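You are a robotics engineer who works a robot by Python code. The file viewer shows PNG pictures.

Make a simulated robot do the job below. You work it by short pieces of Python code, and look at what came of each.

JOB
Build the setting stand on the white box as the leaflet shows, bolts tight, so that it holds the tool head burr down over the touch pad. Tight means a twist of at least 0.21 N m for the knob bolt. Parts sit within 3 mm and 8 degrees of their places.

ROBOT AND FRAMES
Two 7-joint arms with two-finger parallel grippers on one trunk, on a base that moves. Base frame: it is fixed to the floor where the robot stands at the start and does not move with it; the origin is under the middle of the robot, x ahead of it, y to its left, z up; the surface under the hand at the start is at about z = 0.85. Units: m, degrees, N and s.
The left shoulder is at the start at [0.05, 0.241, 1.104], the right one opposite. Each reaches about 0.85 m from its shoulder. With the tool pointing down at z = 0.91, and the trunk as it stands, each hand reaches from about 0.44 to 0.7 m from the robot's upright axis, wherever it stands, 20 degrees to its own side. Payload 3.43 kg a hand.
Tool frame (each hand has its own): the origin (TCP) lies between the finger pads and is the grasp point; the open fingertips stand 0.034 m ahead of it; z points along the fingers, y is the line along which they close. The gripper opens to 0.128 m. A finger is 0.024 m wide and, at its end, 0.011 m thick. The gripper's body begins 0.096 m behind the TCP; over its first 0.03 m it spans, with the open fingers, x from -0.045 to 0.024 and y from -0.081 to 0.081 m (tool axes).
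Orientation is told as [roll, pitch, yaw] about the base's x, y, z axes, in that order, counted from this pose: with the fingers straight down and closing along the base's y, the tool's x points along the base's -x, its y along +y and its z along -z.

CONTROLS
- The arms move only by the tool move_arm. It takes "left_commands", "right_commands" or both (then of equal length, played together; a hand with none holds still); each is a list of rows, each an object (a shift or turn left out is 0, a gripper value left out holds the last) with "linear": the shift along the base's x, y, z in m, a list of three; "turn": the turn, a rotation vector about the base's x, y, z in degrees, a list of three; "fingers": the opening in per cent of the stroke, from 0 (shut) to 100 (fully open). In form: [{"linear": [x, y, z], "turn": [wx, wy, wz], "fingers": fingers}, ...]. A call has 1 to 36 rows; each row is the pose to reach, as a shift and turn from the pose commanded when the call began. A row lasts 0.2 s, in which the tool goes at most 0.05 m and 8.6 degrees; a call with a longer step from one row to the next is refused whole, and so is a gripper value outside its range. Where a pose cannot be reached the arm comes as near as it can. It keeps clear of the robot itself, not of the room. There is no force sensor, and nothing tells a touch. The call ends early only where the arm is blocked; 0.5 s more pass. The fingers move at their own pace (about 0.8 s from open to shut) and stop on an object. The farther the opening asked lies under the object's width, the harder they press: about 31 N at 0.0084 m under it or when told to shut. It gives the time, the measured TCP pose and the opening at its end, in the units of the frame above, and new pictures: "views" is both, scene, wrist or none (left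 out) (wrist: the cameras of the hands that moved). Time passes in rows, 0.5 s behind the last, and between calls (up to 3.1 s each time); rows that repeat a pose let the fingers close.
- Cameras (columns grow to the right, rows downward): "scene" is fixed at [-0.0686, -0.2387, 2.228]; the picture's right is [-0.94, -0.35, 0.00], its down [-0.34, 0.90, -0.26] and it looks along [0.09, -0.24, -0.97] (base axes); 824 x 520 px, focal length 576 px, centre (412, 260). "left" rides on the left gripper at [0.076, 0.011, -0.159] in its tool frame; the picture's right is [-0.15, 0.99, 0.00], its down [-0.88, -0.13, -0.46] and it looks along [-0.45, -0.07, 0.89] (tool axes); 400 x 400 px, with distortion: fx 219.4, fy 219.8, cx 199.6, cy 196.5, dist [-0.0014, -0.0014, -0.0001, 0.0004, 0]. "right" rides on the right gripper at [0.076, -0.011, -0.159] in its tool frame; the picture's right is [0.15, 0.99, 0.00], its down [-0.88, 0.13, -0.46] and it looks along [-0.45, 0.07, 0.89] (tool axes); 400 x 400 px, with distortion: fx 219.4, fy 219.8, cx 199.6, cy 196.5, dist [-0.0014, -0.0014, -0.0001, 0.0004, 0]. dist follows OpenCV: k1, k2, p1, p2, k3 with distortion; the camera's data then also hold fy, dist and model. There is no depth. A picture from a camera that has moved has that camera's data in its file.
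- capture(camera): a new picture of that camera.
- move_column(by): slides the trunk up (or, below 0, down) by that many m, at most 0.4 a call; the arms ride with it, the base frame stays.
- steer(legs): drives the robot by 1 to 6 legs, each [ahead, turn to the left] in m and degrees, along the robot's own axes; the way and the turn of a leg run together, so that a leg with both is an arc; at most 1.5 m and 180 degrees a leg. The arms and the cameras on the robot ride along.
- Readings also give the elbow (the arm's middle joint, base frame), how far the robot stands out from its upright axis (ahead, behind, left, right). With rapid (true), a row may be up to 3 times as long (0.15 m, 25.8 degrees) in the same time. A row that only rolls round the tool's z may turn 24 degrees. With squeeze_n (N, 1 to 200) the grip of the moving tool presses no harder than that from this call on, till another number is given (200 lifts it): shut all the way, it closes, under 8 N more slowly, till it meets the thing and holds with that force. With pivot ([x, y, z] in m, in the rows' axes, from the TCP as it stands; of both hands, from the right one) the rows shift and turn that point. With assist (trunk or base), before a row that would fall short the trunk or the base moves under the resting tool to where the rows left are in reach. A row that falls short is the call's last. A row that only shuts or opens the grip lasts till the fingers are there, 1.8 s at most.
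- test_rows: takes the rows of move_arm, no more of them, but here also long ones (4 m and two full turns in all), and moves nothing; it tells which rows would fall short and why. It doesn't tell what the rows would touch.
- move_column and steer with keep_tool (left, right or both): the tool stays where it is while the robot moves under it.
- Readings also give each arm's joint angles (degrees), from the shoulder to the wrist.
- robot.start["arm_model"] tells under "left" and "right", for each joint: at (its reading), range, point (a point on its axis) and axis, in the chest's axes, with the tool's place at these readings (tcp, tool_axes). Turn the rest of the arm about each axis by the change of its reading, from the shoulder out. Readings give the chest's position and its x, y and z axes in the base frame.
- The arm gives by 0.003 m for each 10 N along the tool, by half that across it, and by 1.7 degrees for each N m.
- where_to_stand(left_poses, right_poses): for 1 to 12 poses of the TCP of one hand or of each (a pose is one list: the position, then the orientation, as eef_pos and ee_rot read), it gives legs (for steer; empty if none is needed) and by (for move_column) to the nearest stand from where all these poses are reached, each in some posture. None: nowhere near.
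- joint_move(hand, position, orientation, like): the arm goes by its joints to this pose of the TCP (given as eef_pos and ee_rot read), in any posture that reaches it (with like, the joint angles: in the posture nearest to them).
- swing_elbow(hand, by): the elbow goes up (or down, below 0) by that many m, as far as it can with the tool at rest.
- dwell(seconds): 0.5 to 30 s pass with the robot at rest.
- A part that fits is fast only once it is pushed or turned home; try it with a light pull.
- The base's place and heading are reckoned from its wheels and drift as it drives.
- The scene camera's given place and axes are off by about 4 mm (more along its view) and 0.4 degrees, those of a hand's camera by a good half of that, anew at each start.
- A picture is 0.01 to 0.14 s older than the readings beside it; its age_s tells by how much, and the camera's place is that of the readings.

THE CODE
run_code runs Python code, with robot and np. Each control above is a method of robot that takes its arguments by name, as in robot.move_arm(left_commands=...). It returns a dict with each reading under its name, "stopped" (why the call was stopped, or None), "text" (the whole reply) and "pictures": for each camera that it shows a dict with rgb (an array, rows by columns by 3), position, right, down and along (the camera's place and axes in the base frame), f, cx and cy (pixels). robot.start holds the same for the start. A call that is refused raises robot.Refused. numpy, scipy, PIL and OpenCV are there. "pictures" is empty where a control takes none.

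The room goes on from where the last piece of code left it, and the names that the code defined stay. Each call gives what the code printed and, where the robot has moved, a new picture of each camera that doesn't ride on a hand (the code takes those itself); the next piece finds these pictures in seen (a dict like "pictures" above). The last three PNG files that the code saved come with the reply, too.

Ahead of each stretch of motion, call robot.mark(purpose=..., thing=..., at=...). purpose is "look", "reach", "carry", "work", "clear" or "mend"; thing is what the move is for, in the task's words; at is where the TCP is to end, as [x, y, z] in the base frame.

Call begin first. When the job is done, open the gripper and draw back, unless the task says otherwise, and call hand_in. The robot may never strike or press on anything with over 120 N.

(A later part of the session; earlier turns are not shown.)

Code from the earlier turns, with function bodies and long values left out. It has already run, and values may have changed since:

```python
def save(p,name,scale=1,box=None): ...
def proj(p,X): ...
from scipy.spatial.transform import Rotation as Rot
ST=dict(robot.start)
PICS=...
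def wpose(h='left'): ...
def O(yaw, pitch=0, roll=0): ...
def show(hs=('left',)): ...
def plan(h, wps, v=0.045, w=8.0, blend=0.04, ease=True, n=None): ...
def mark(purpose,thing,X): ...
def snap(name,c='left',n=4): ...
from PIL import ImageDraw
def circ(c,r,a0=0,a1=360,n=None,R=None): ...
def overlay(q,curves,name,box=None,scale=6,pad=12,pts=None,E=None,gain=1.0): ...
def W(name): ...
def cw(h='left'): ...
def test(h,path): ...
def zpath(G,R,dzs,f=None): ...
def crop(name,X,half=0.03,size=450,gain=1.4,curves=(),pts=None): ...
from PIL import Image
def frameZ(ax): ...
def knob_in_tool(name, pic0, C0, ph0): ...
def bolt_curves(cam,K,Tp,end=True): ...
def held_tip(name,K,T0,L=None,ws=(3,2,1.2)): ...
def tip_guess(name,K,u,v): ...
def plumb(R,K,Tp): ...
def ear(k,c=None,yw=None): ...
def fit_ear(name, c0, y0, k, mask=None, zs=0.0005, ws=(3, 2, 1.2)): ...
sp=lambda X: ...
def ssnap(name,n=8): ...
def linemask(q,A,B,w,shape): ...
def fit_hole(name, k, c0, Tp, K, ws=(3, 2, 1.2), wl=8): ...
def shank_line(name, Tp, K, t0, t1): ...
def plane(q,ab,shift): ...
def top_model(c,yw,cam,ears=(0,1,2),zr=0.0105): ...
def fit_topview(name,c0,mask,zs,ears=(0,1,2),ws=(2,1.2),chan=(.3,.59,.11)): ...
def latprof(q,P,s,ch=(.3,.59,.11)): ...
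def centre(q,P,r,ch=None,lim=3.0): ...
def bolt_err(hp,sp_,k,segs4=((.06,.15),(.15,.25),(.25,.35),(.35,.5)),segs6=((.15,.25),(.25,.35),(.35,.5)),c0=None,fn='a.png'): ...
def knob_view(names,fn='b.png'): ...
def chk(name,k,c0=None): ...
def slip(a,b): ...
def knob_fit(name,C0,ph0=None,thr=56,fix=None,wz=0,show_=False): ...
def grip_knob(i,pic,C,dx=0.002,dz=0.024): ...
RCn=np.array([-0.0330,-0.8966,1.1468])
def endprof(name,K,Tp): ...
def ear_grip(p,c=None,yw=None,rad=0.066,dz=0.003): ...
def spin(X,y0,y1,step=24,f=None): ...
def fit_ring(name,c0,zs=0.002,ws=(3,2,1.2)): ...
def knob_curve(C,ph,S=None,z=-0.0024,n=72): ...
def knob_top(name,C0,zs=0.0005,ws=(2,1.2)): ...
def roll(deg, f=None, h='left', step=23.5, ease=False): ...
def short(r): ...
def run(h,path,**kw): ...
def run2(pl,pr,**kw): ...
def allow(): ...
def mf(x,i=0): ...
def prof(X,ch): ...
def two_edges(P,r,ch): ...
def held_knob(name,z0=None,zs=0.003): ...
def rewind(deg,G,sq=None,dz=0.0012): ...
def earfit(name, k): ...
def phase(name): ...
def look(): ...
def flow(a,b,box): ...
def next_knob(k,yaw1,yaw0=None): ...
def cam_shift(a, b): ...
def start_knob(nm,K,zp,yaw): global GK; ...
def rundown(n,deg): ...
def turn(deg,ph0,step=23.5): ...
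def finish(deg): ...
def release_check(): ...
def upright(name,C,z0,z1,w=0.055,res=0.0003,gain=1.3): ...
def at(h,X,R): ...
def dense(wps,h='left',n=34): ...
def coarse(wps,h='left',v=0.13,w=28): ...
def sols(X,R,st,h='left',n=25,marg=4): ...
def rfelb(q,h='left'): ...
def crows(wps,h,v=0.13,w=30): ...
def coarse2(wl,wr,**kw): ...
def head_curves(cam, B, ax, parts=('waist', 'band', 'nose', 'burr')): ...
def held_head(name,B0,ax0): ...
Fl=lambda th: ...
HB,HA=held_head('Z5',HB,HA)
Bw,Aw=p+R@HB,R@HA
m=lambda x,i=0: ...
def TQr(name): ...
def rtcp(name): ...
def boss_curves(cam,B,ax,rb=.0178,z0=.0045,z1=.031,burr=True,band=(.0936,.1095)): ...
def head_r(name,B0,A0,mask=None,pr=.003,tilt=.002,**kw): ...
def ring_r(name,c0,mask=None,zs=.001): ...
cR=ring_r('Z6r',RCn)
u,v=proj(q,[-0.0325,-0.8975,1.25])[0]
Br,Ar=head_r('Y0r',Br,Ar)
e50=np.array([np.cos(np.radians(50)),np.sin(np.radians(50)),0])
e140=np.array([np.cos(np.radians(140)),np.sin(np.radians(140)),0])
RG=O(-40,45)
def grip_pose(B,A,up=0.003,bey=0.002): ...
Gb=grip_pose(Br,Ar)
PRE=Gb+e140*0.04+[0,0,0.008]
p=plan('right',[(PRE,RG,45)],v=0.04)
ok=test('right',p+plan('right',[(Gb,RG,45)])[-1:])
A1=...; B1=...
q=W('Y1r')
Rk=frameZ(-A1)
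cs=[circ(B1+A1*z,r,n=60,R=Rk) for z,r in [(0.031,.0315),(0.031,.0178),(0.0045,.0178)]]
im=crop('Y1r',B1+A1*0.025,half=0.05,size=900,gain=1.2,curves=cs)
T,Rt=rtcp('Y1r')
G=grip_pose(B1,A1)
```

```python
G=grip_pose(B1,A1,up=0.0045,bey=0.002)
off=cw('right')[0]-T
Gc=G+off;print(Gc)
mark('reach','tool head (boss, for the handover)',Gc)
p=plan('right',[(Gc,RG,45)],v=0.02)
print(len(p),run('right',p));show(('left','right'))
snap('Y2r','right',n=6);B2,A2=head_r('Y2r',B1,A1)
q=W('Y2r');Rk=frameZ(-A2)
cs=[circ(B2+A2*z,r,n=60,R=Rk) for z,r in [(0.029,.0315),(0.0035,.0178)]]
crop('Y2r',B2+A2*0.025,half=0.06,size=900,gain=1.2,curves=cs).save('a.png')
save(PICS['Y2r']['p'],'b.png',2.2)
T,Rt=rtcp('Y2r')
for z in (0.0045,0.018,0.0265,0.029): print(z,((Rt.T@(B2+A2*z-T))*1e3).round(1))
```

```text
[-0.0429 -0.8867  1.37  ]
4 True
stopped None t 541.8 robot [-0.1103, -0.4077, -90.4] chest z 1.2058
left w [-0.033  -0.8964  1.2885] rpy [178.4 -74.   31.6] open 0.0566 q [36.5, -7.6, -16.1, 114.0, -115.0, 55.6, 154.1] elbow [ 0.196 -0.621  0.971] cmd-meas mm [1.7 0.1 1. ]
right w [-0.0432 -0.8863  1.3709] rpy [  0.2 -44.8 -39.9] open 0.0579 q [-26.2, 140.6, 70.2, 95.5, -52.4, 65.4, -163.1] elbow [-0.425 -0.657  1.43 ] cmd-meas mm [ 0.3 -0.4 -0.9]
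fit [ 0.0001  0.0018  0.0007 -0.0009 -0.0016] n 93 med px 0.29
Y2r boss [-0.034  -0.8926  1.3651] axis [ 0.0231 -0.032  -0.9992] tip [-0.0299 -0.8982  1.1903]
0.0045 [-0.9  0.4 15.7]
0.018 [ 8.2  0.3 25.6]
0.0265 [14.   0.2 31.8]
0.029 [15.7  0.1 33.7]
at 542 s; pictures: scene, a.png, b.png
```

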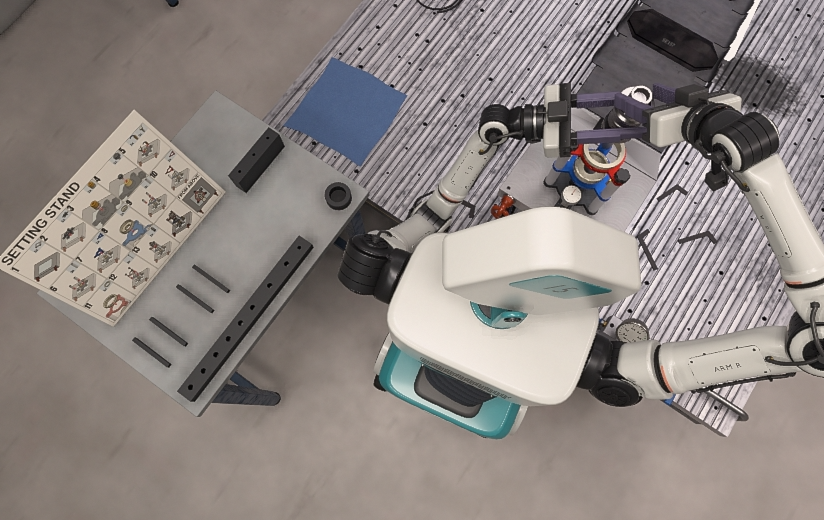

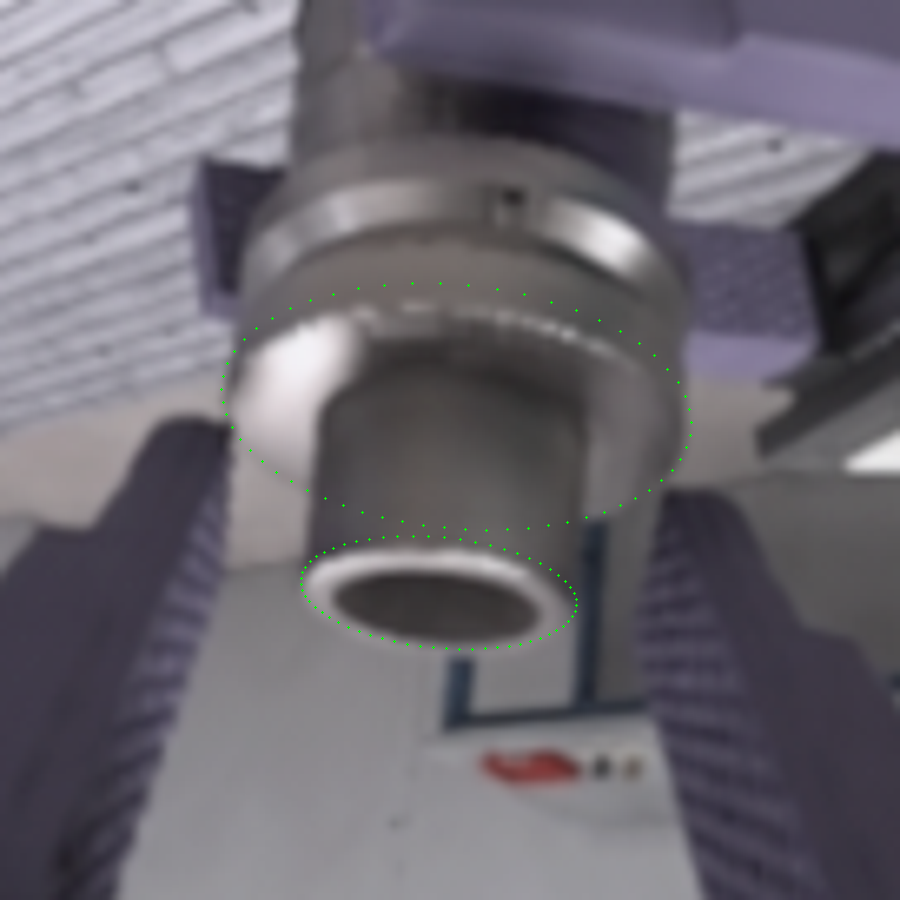

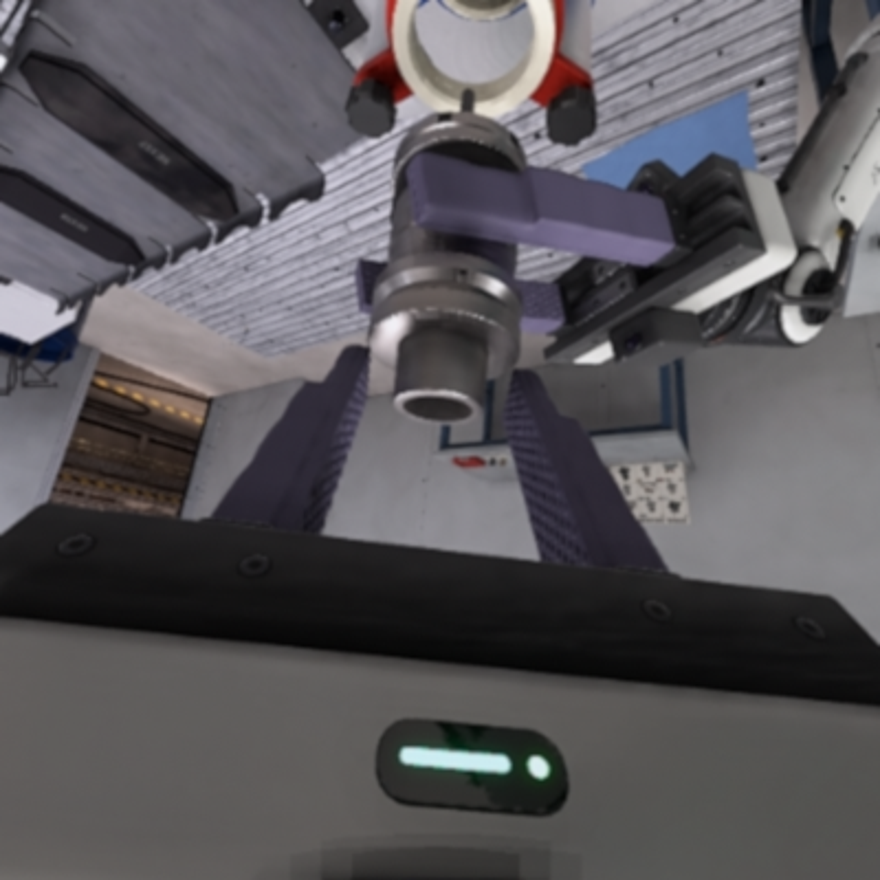

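```python
mark('reach','tool head (boss, for the handover)',Gc)
print(run('right',zpath(Gc,RG,[0],0),squeeze_n=7.5));show(('left','right'))
if 0.030<ST['right_width']<0.041:
    print(run('right',zpath(Gc,RG,[0],0),squeeze_n=200));show(('left','right'))
snap('Y3r','right',n=6);snap('Y3l','left',n=4)
crop('Y3r',B2+A2*0.025,half=0.06,size=900,gain=1.2).save('a.png')
save(PICS['Y3r']['p'],'b.png',2.2);save(PICS['Y3l']['p'],'c.png',2.2)
```

```text
True
stopped None t 543.8 robot [-0.1103, -0.4077, -90.4] chest z 1.2058
left w [-0.0328 -0.8961  1.2886] rpy [178.5 -74.   31.6] open 0.0566 q [36.5, -7.6, -16.1, 114.0, -114.9, 55.6, 154.1] elbow [ 0.196 -0.621  0.971] cmd-meas mm [ 1.5 -0.1  0.9]
right w [-0.0433 -0.886   1.371 ] rpy [  0.4 -45.  -40. ] open 0.0366 q [-26.2, 140.5, 70.2, 95.6, -52.3, 65.2, -163.0] elbow [-0.422 -0.655  1.43 ] cmd-meas mm [ 0.5 -0.7 -1. ]
True
stopped None t 544.7 robot [-0.1103, -0.4077, -90.4] chest z 1.2058
left w [-0.0326 -0.8962  1.2882] rpy [178.4 -73.8  31.7] open 0.0566 q [36.4, -7.6, -16.1, 114.0, -114.8, 55.5, 154.0] elbow [ 0.199 -0.621  0.97 ] cmd-meas mm [ 1.2 -0.1  1.3]
right w [-0.0431 -0.8861  1.3706] rpy [  0.4 -44.8 -40.1] open 0.0371 q [-26.1, 140.5, 70.1, 95.7, -52.3, 65.2, -163.0] elbow [-0.422 -0.655  1.43 ] cmd-meas mm [ 0.3 -0.7 -0.6]
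at 545 s; pictures: scene, a.png, b.png, c.png
```

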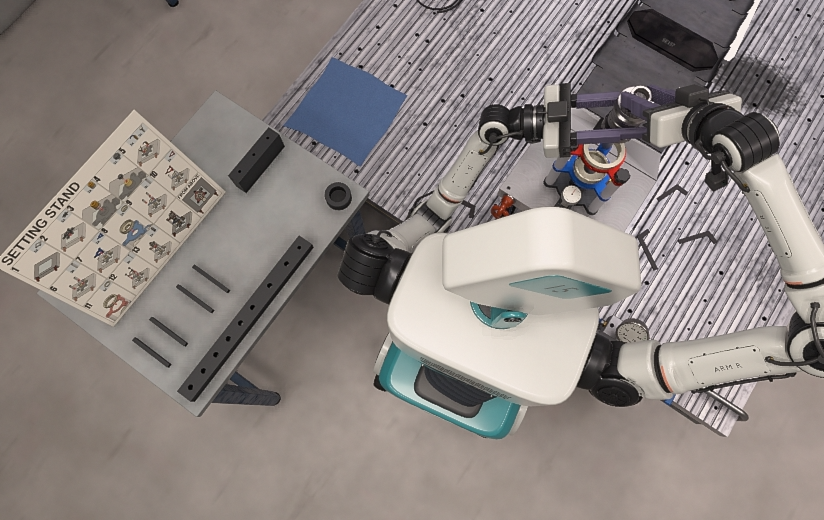

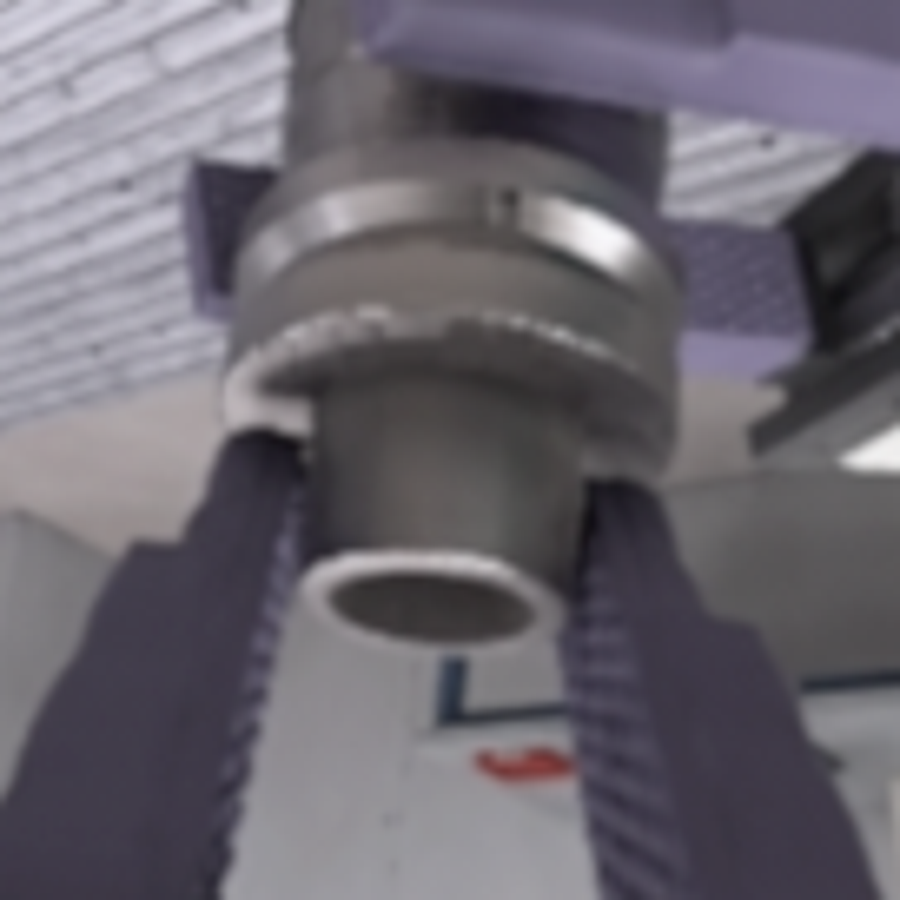

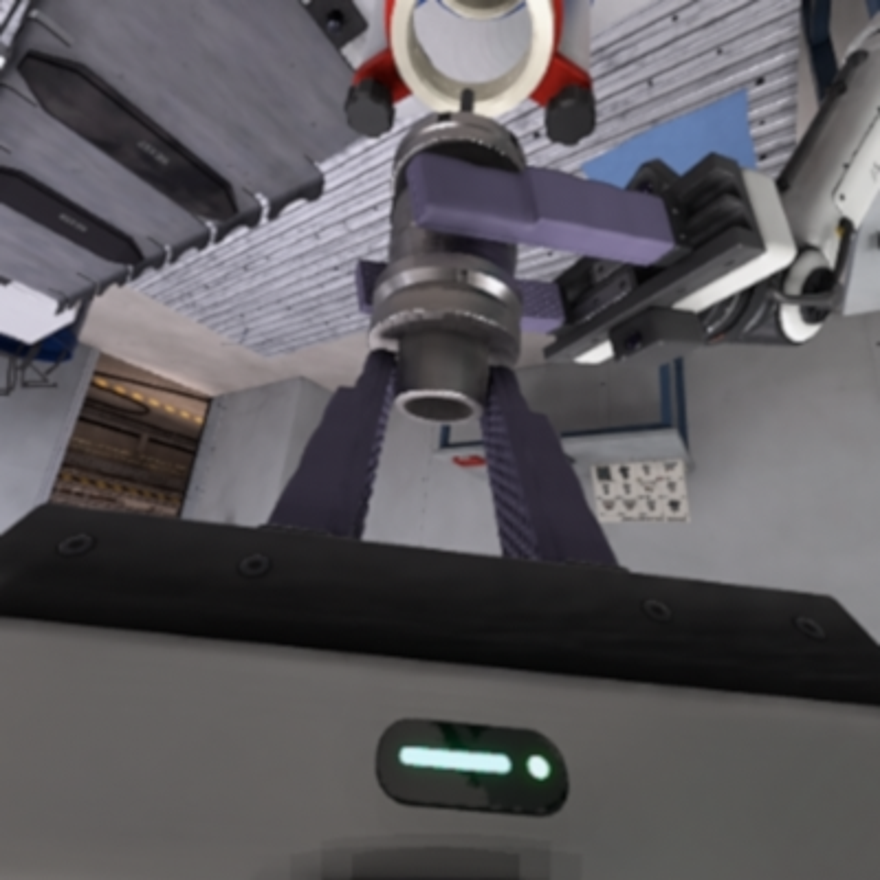

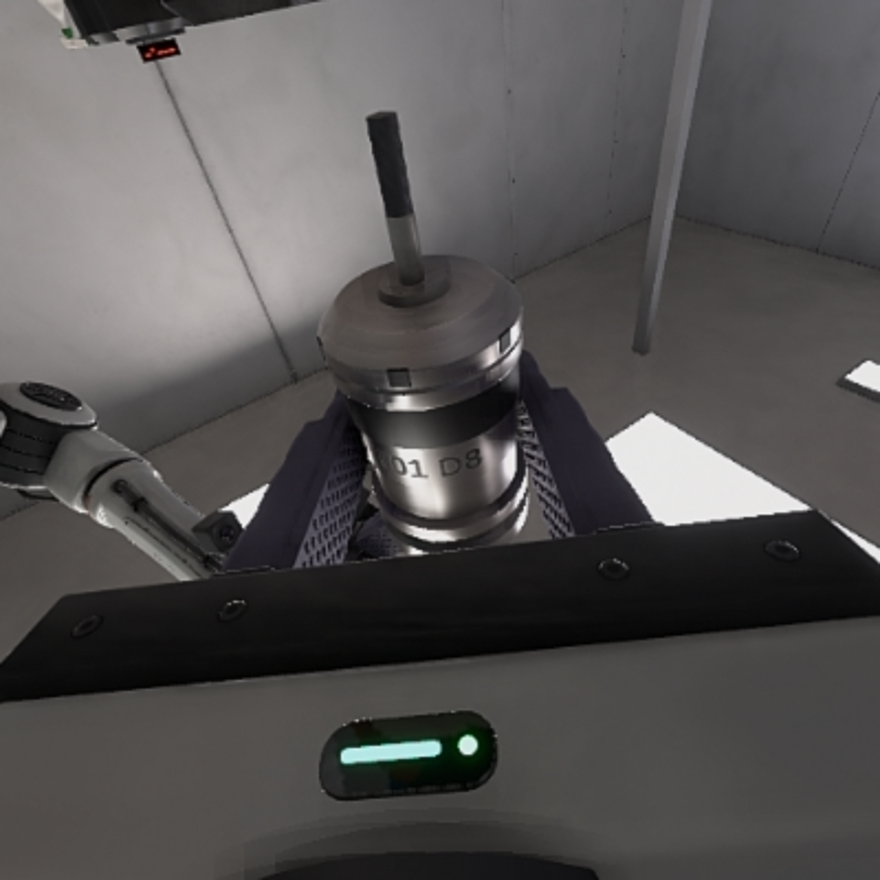

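```python
XL,RL=cw('left');e30=-RL[:,2].copy();e30[2]=0;e30/=np.linalg.norm(e30);print(e30)
Ry=lambda a:Rot.from_euler('y',a,degrees=True).as_matrix()
for a,d,dz in [(45,0.13,0.0),(40,0.14,0.0),(35,0.14,-0.01),(30,0.14,-0.02)]:
    wl=[(XL+e30*0.06+[0,0,-0.003],RL@Ry(5),75),(XL+e30*d+[0,0,dz],RL@Ry(a),75)]
    p=plan('left',wl,v=0.04,blend=0.02);print(a,len(p));test('left',p)
test('right',zpath(Gc,RG,[-0.04,-0.08,-0.12,-0.16,-0.18],0))
```

```text
[0.8653 0.5013 0.    ]
45 8
left hand would fall short: row 7, 8 (row 7: joint 6, 7 at its end (1 is at the shoulder); short by 0.014 m and 8.0 degrees; another posture of the arm reaches the last pose; with assist the robot looks for a place from which the rows are in reach)
40 7
left hand would fall short: row 6, 7 (row 6: joint 6, 7 at its end (1 is at the shoulder); short by 0.01 m and 4.0 degrees; another posture of the arm reaches the last pose; with assist the robot looks for a place from which the rows are in reach)
35 7
left hand would fall short: row 7 (row 7: joint 6, 7 at its end (1 is at the shoulder); short by 0.005 m and 2.0 degrees; another posture of the arm reaches the last pose; with assist the robot looks for a place from which the rows are in reach)
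30 6
every row is in reach
every row is in reach
at 545 s; pictures: scene
```

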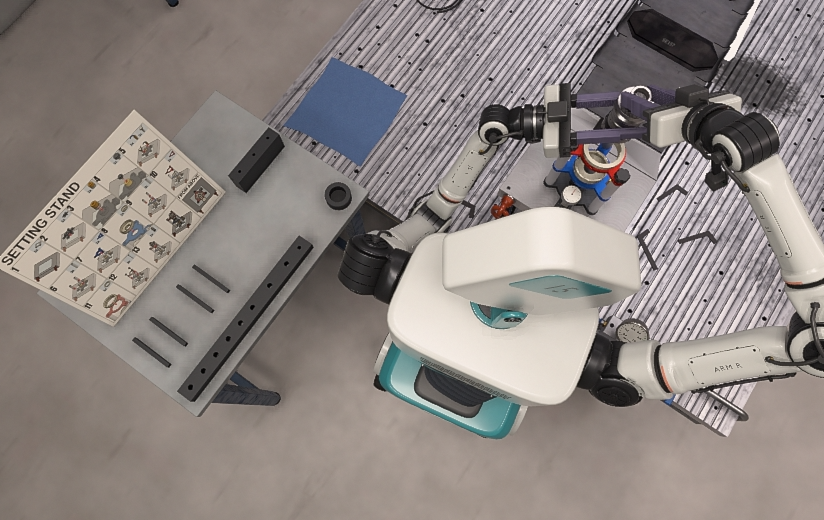

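```python
good=None
for a,d,dz in [(30,0.135,-0.05),(27,0.135,-0.055),(24,0.135,-0.06),(20,0.135,-0.06)]:
    wl=[(XL+e30*0.07+[0,0,-0.01],RL@Ry(8),75),(XL+e30*d+[0,0,dz],RL@Ry(a),75)]
    p=plan('left',wl,v=0.04,blend=0.03);print(a,len(p))
    if test('left',p): good=(wl,p);break
if good:
    wl,p=good
    mark('clear','tool head (left hand lets go after the handover)',wl[-1][0])
    print(run('left',zpath(XL,RL,[0],75)+p));show(('left','right'))
    snap('Y4r','right',n=8);snap('Y4l','left',n=8);ssnap('Y4s')
    save(PICS['Y4r']['p'],'a.png',2.2);save(PICS['Y4l']['p'],'b.png',2.2)
```

```text
30 6
every row is in reach
True
stopped None t 547.2 robot [-0.1103, -0.4077, -90.4] chest z 1.206
left w [ 0.0847 -0.8276  1.2389] rpy [   2.4  -76.2 -151.8] open 0.0965 q [45.0, 9.1, -1.0, 125.9, -104.8, 94.6, 172.5] elbow [ 0.301 -0.636  1.004] cmd-meas mm [ 0.8 -0.9  0.6]
right w [-0.0427 -0.8865  1.3657] rpy [  0.2 -44.6 -40.1] open 0.0371 q [-26.3, 140.5, 69.9, 96.1, -52.5, 64.9, -162.8] elbow [-0.421 -0.652  1.429] cmd-meas mm [-0.1 -0.2  4.3]
at 547 s; pictures: scene, a.png, b.png
```

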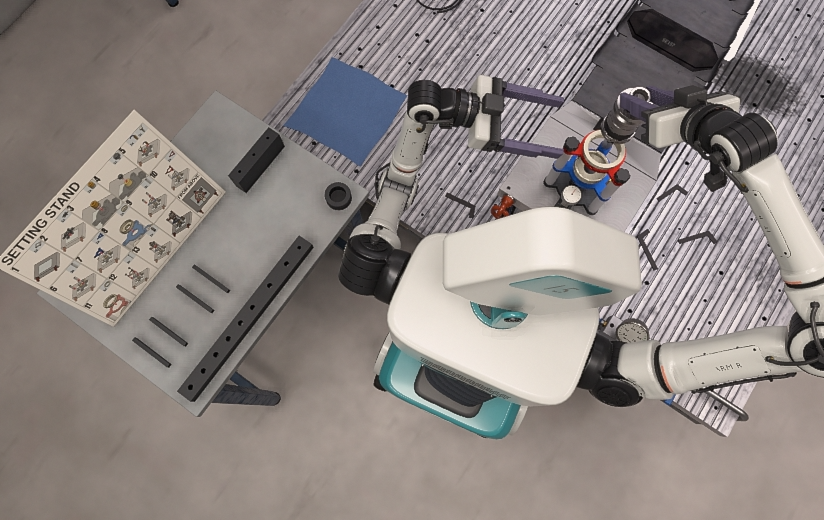

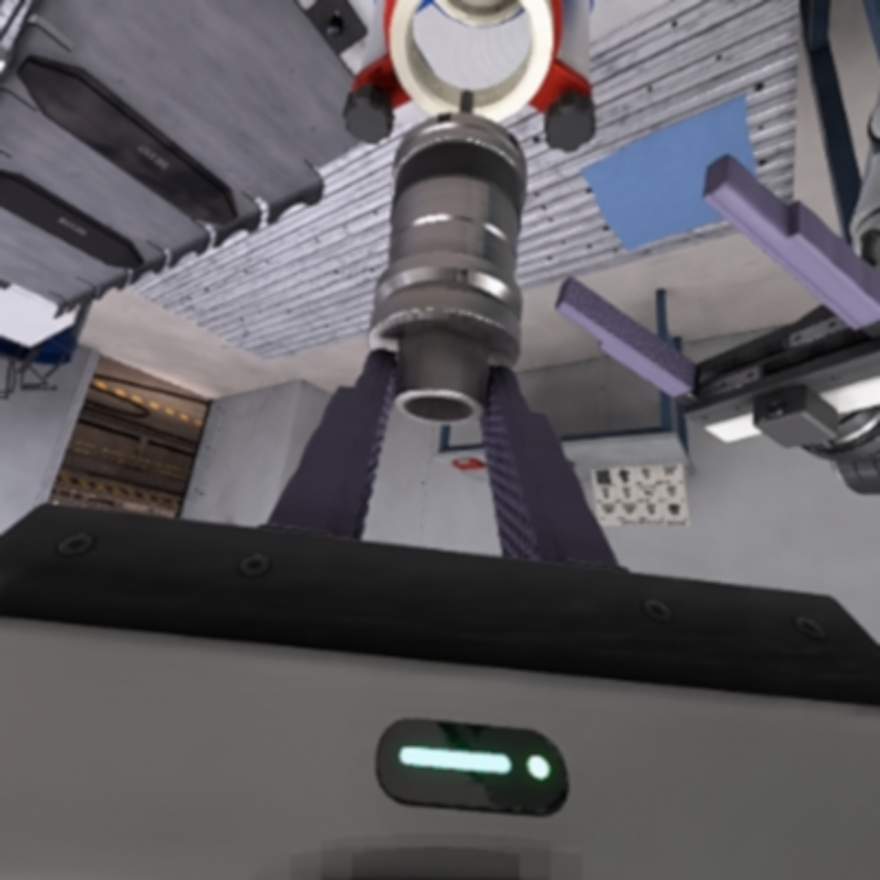

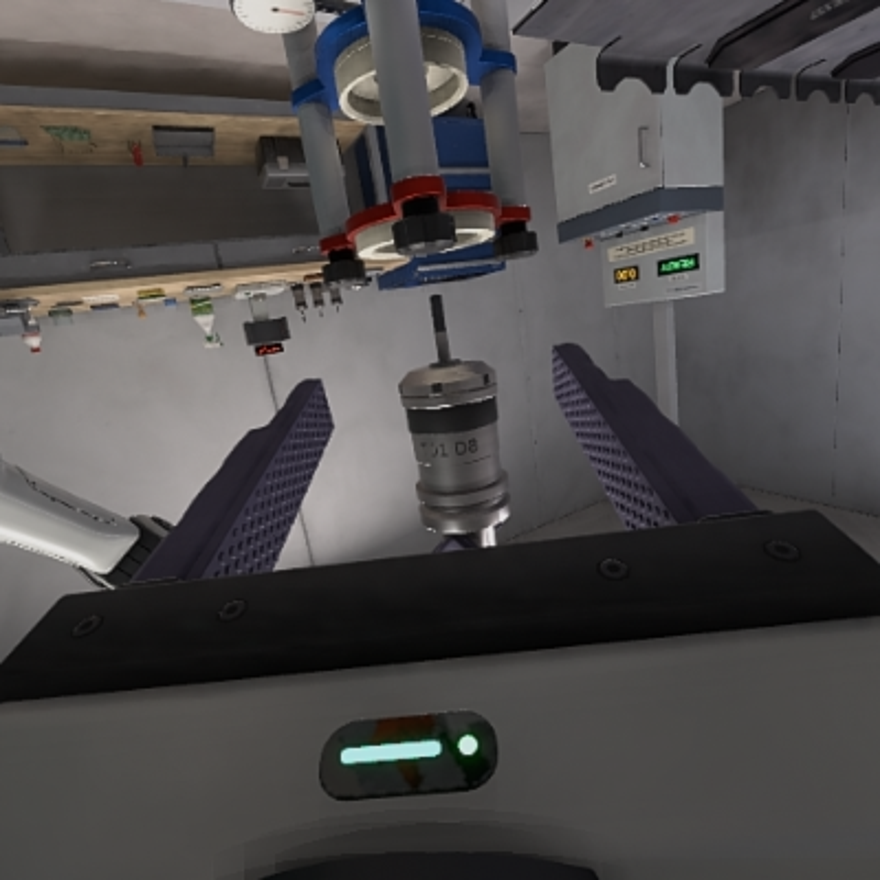

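```python
import cv2
def rect(name,C,half=0.09,z0=1.03,z1=1.39,res=0.0004,gain=1.3):
    q=W(name);d=np.array(C[:2])-q['position'][:2];d=np.r_[d/np.linalg.norm(d),0];s=np.cross(d,[0,0,1])
    a=np.arange(-half,half,res);z=np.arange(z1,z0,-res);A,Z=np.meshgrid(a,z)
    P=np.array([C[0],C[1],0])+A[...,None]*s+Z[...,None]*np.array([0,0,1.])
    uv=proj(q,P.reshape(-1,3)).reshape(*A.shape,2).astype(np.float32)-0.5
    im=cv2.remap(q['rgb'],uv[...,0],uv[...,1],cv2.INTER_CUBIC)
    im=(255*(im/255.)**(1/gain)).astype(np.uint8);rect.s=s;rect.a=a;rect.z=z
    return im
C=np.array([-0.033,-0.8966,1.1468])
ims=[]
for n in ('Y4l','Y4r'):
    im=rect(n,C).copy();print(n,'right dir',rect.s.round(3),W(n)['position'].round(3));im[::6,im.shape[1]//2]=(0,255,0);ims.append(im)
Image.fromarray(np.hstack(ims)).save('a.png')
a=crop('Y3r',rtcp('Y3r')[0]+RG@[0.012,0,0.035],half=0.05,size=600,gain=1.2);b=crop('Y4r',rtcp('Y4r')[0]+RG@[0.012,0,0.035],half=0.05,size=600,gain=1.2)
g=lambda n:PICS[n]['p']['rgb'][140:195,175:225].mean(2).astype(np.float32)
print(cv2.phaseCorrelate(g('Y3r'),g('Y4r')))
Image.fromarray(np.hstack([cv2.resize(PICS[n]['p']['rgb'][30:210,150:260],None,fx=5,fy=5,interpolation=cv2.INTER_CUBIC) for n in ('Y3r','Y4r')])).save('b.png')
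```

```text
Y4l right dir [-0.474  0.881  0.   ] [ 0.241 -0.749  1.2  ]
Y4r right dir [-0.607 -0.795  0.   ] [-0.174 -0.789  1.427]
((-0.028329570706290497, -0.16097472661861545), 0.97478262646993)
at 547 s; pictures: a.png, b.png
```

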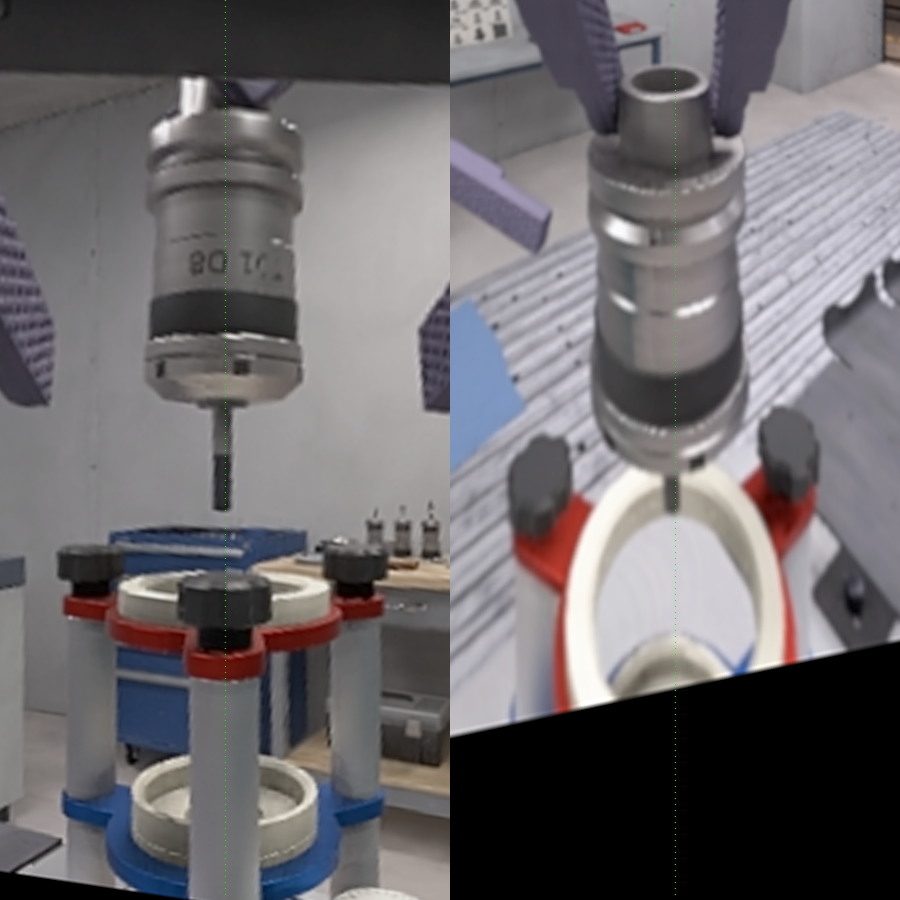

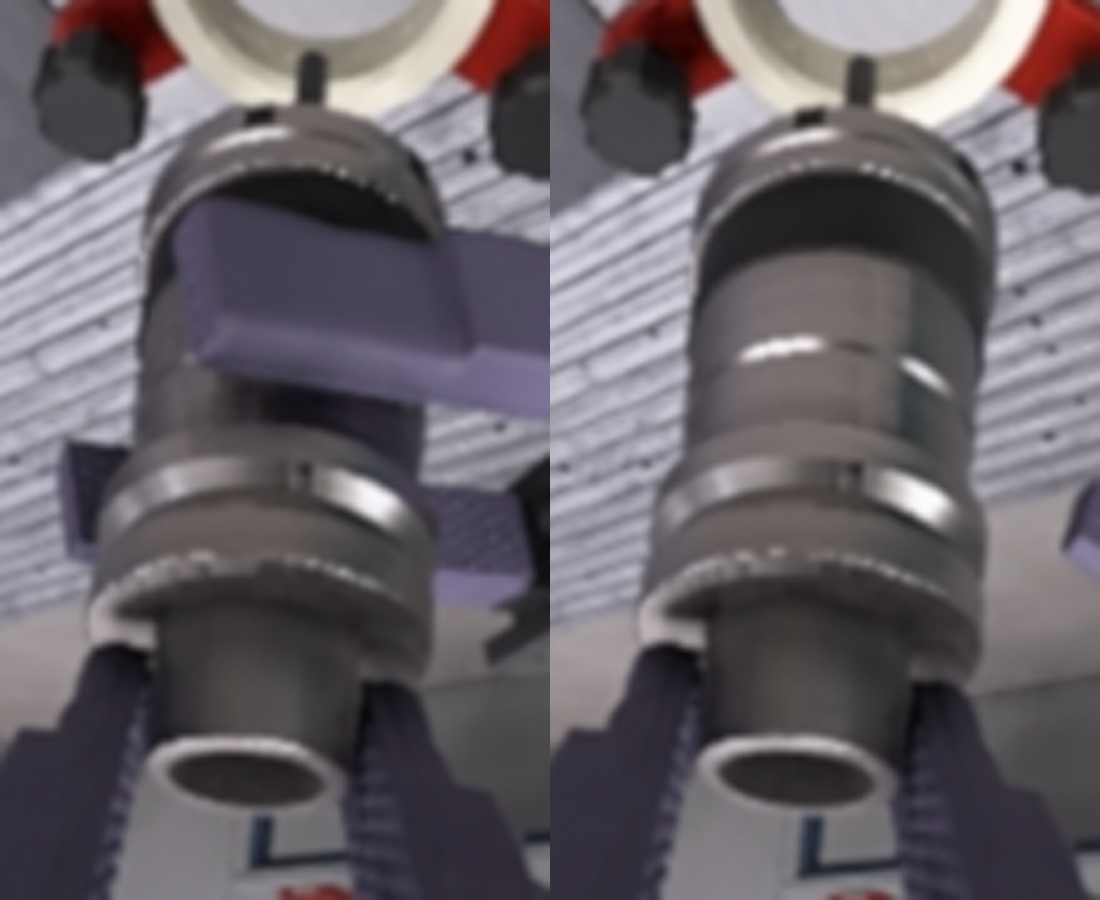

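```python
from scipy.ndimage import gaussian_filter1d
def mid(name,C,zr,r,w=0.003,chan=None,res=0.0001):
    # centre and half width (mm) of a round part's outline between two heights in the rectified view
    im=rect(name,C,half=0.06,z0=zr[0],z1=zr[1],res=res,gain=1).astype(float);a=rect.a
    pr=im.mean(0);g=gaussian_filter1d(pr,2,axis=0,order=1);g=np.linalg.norm(g,axis=1) if chan is None else abs(g@np.array(chan))
    out=[]
    for rr in r:
        m=np.where(abs(a-rr)<w)[0];k=m[np.argmax(g[m])];ww=np.arange(k-5,k+6);wt=np.maximum(g[ww]-g[ww].min(),1e-9);out.append((a[ww]*wt).sum()/wt.sum())
    return round((out[0]+out[1])*500,2),round((out[1]-out[0])*500,2)
def rview(names,C,z0,z1,half=0.06,res=0.0002,fn='a.png',gain=1.3):
    ims=[]
    for n in names:
        im=Image.fromarray(rect(n,C,half=half,z0=z0,z1=z1,res=res,gain=gain));d=ImageDraw.Draw(im)
        for y in range(0,im.height,8): d.point([im.width//2,y],fill=(0,255,0))
        for z in np.arange(np.ceil(z0*100)/100,z1,0.01): y=(z1-z)/res;d.line([0,y,8,y],fill=(0,255,0));d.text((10,y-5),'%.2f'%z,fill=(0,255,0))
        ims.append(np.array(im))
    Image.fromarray(np.hstack(ims)).save(fn)
rview(['Y4l','Y4r'],C,1.13,1.37)
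for lab,zr,r in [('wide',(1.325,1.335),(-.031,.031)),('wide2',(1.311,1.317),(-.031,.031)),('waist',(1.28,1.30),(-.028,.028)),('band',(1.258,1.268),(-.029,.029)),('nose',(1.243,1.251),(-.032,.031)),('burr',(1.19,1.205),(-.0045,.002)),('ring',(1.148,1.154),(-.0425,.042)),('cup',(1.06,1.068),(-.0375,.037))]:
    print('L',lab,mid('Y4l',C,zr,r))
for lab,zr,r in [('boss',(1.34,1.35),(-.022,.015)),('wide',(1.305,1.325),(-.035,.028)),('waist',(1.27,1.29),(-.031,.026)),('nose',(1.232,1.245),(-.033,.03)),('burr',(1.188,1.198),(-.0045,.002)),('ring',(1.145,1.152),(-.0435,.044)),('bore',(1.145,1.152),(-.033,.033))]:
    print('R',lab,mid('Y4r',C,zr,r))
```

```text
L wide (np.float64(0.6), np.float64(30.37))
L wide2 (np.float64(-0.39), np.float64(31.29))
L waist (np.float64(-0.46), np.float64(27.99))
L band (np.float64(-0.8), np.float64(29.61))
L nose (np.float64(-0.8), np.float64(31.42))
L burr (np.float64(-1.22), np.float64(3.57))
L ring (np.float64(-0.63), np.float64(42.31))
L cup (np.float64(-0.32), np.float64(37.11))
R boss (np.float64(-2.99), np.float64(19.62))
R wide (np.float64(-3.51), np.float64(31.53))
R waist (np.float64(-3.03), np.float64(28.56))
R nose (np.float64(-2.21), np.float64(31.84))
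R burr (np.float64(-1.43), np.float64(3.16))
R ring (np.float64(0.01), np.float64(43.3))
R bore (np.float64(-1.31), np.float64(32.01))
at 547 s; pictures: a.png
```

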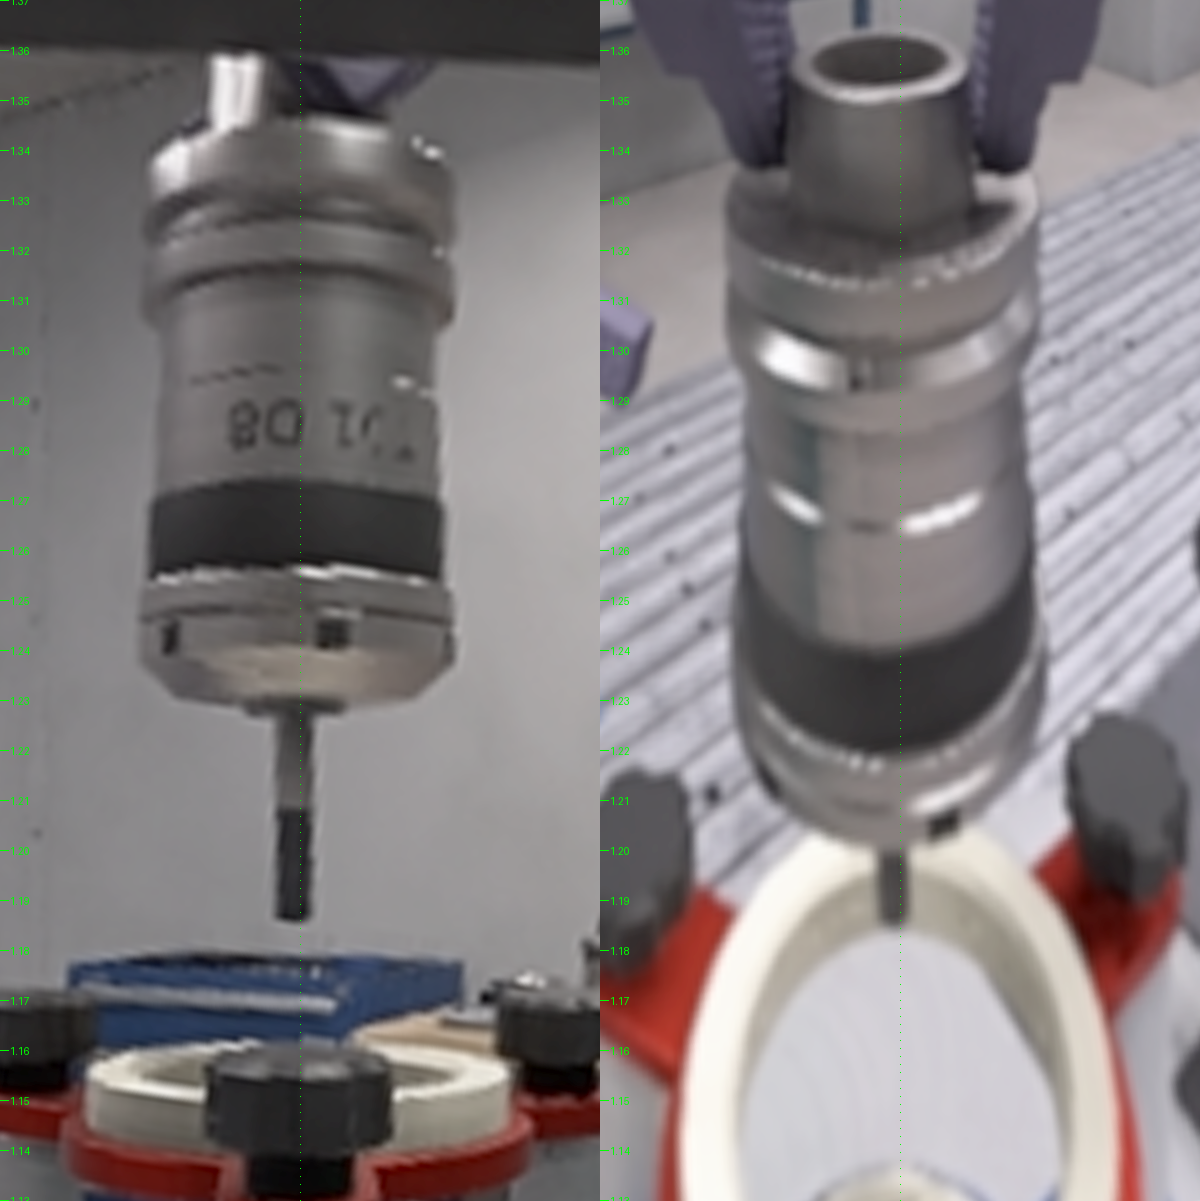

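```python
rect('Y4l',C);s1=rect.s.copy();rect('Y4r',C);s2=rect.s.copy();M=np.array([s1[:2],s2[:2]])
def corr(tilt,shift,piv):
    t=np.r_[np.linalg.solve(M,tilt),0];d=np.r_[np.linalg.solve(M,shift),0]
    dR=Rot.from_rotvec(np.cross([0,0,1],t)).as_matrix();X,R=cw('right');print('tilt',t,'shift',d)
    return piv+dR@(X-piv)+d,dR@R
X1,R1=corr([-0.0085,0.017],[0.00025,0.0021],np.array([C[0],C[1],1.24+0.0045]))
print(X1-Gc)
Xa=X1+[0,0,-0.066]
p=plan('right',[(X1+[0,0,-0.025],R1,0),(Xa,R1,0)],v=0.02,blend=0.01);print(len(p))
if test('right',p+zpath(X1,R1,[-0.1,-0.14,-0.18],0)):
    mark('carry','tool head',X1+[0,0,-0.168])
    print(run('right',p));show(('left','right'))
    snap('Y5r','right',n=8);snap('Y5l','left',n=8);ssnap('Y5s')
    rview(['Y5l','Y5r'],C,1.06,1.30)
    dz=-0.066
    for lab,zr,r in [('wide2',(1.311,1.317),(-.031,.031)),('waist',(1.28,1.30),(-.028,.028)),('band',(1.258,1.268),(-.029,.029)),('nose',(1.243,1.251),(-.032,.031))]:
        print('L',lab,mid('Y5l',C,np.array(zr)+dz,r))
    for lab,zr,r in [('ring',(1.148,1.154),(-.0425,.042)),('cup',(1.06,1.068),(-.0375,.037))]: print('L',lab,mid('Y5l',C,zr,r))
    for lab,zr,r in [('wide',(1.305,1.325),(-.032,.031)),('waist',(1.27,1.29),(-.029,.028)),('nose',(1.232,1.245),(-.032,.032))]:
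        print('R',lab,mid('Y5r',C,np.array(zr)+dz,r))
    print('R ring',mid('Y5r',C,(1.145,1.152),(-.0435,.0435)))
```

```text
tilt [-0.009  -0.0145  0.    ] shift [-0.0022 -0.0009  0.    ]
[-0.0034 -0.0027  0.    ]
5
every row is in reach
True
stopped None t 548.7 robot [-0.1103, -0.4077, -90.4] chest z 1.2056
left w [ 0.0842 -0.8279  1.2391] rpy [   2.3  -76.2 -151.8] open 0.0965 q [45.1, 9.2, -1.1, 125.8, -104.8, 94.5, 172.6] elbow [ 0.301 -0.636  1.004] cmd-meas mm [ 1.2 -0.7  0.4]
right w [-0.0453 -0.8905  1.3009] rpy [  1.7 -44.5 -41.2] open 0.0371 q [-29.1, 135.7, 66.4, 107.2, -58.4, 57.0, -158.4] elbow [-0.445 -0.663  1.405] cmd-meas mm [-0.9  1.   3.2]
L wide2 (np.float64(-1.24), np.float64(30.95))
L waist (np.float64(-1.26), np.float64(27.38))
L band (np.float64(-1.19), np.float64(29.51))
L nose (np.float64(-1.43), np.float64(30.73))
L ring (np.float64(-0.46), np.float64(42.29))
L cup (np.float64(-0.18), np.float64(37.04))
R wide (np.float64(1.06), np.float64(31.7))
R waist (np.float64(0.73), np.float64(28.75))
R nose (np.float64(-0.64), np.float64(30.5))
R ring (np.float64(0.18), np.float64(43.75))
at 549 s; pictures: scene, a.png
```

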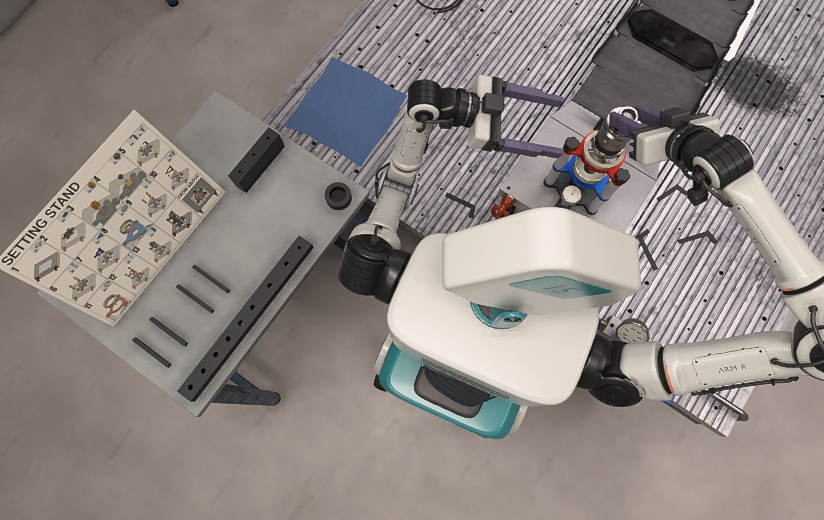

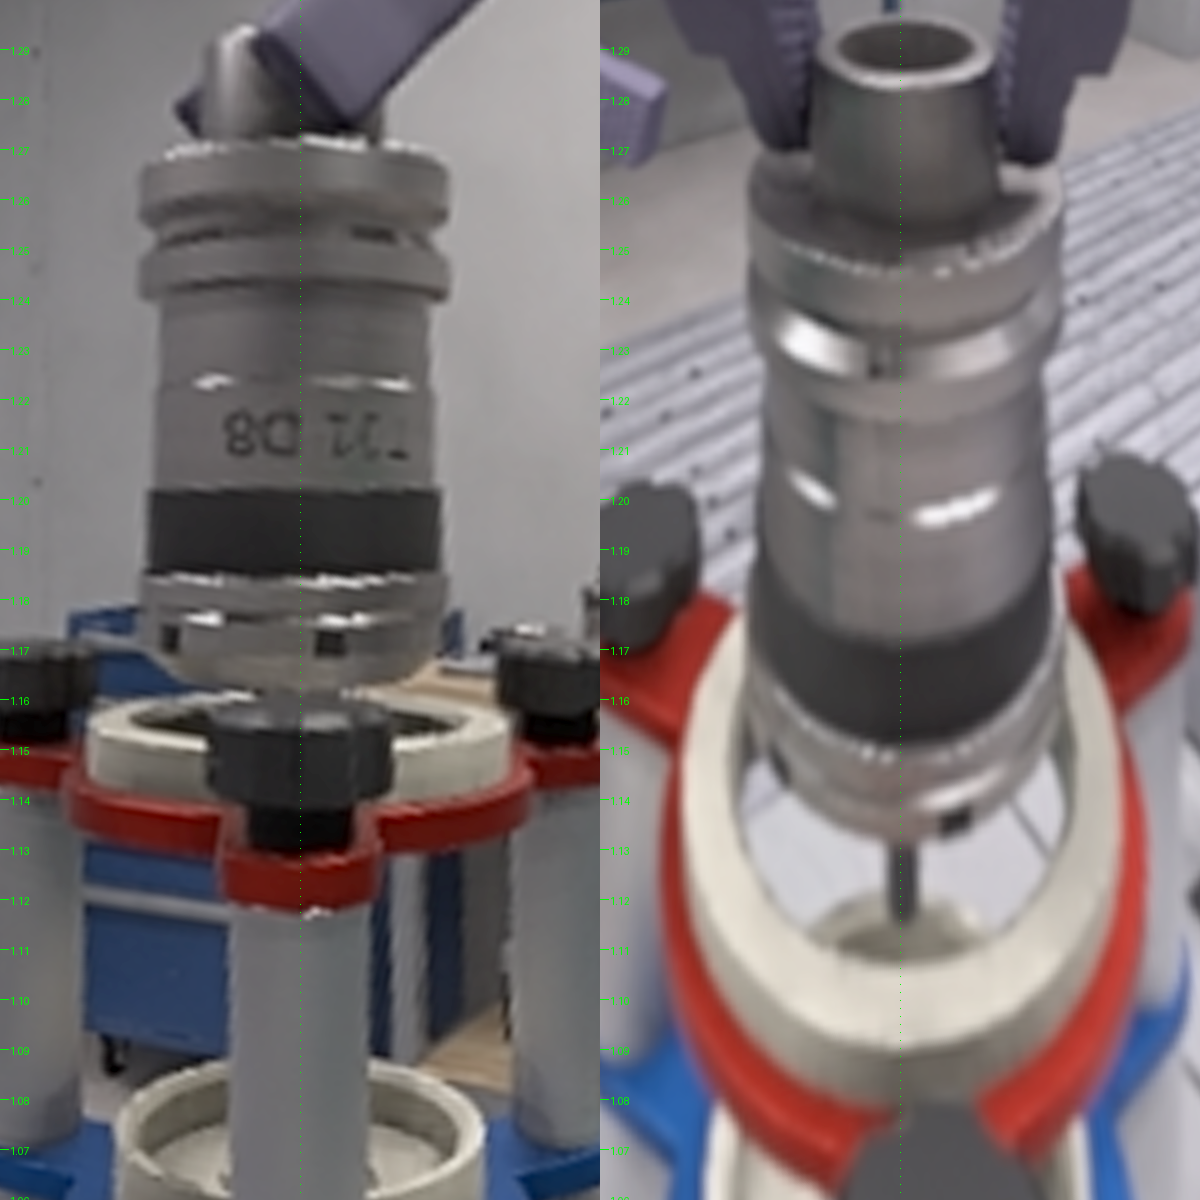

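```python
X2,R2=corr([-0.002,-0.003],[0.0008,-0.0004],np.array([C[0],C[1],1.19]))
dzs=[-0.002,-0.007,-0.013,-0.020,-0.028,-0.038,-0.050,-0.063,-0.072,-0.076]
mark('carry','tool head',X2+[0,0,-0.1])
print(run('right',zpath(X2,R2,dzs,0)));show(('left','right'))
snap('Y6r','right',n=8);snap('Y6l','left',n=8);ssnap('Y6s')
rview(['Y6l','Y6r'],C,1.01,1.25)
dz=-0.142
for lab,zr,r in [('wide',(1.326,1.332),(-.031,.031)),('wide2',(1.309,1.314),(-.031,.031)),('band',(1.258,1.268),(-.030,.029)),('nose',(1.243,1.251),(-.032,.031))]:
    print('L',lab,mid('Y6l',C,np.array(zr)+dz,r))
for lab,zr,r in [('ring',(1.148,1.154),(-.0425,.042)),('cup',(1.06,1.068),(-.0375,.037))]: print('L',lab,mid('Y6l',C,zr,r))
for lab,zr,r in [('wide',(1.305,1.325),(-.032,.032))]:
    print('R',lab,mid('Y6r',C,np.array(zr)+dz,r))
print('R ring',mid('Y6r',C,(1.145,1.152),(-.0435,.0435)))
```

```text
tilt [0.0046 0.0002 0.    ] shift [-0.0003  0.0007  0.    ]
True
stopped None t 551.1 robot [-0.1103, -0.4077, -90.4] chest z 1.2056
left w [ 0.0843 -0.8279  1.2391] rpy [   2.3  -76.2 -151.8] open 0.0965 q [45.1, 9.2, -1.1, 125.8, -104.8, 94.5, 172.6] elbow [ 0.301 -0.636  1.004] cmd-meas mm [ 1.1 -0.7  0.4]
right w [-0.0461 -0.8878  1.2253] rpy [  1.2 -44.1 -40.9] open 0.0371 q [-31.2, 133.3, 59.4, 118.3, -68.2, 46.9, -151.6] elbow [-0.454 -0.668  1.391] cmd-meas mm [ 0.1 -0.9  2.8]
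L wide (np.float64(-0.01), np.float64(31.2))
L wide2 (np.float64(0.61), np.float64(32.32))
L band (np.float64(1.77), np.float64(30.3))
L nose (np.float64(0.32), np.float64(31.37))
L ring (np.float64(-1.0), np.float64(42.26))
L cup (np.float64(-0.17), np.float64(37.05))
R wide (np.float64(0.85), np.float64(32.07))
R ring (np.float64(1.06), np.float64(43.86))
at 551 s; pictures: scene, a.png
```

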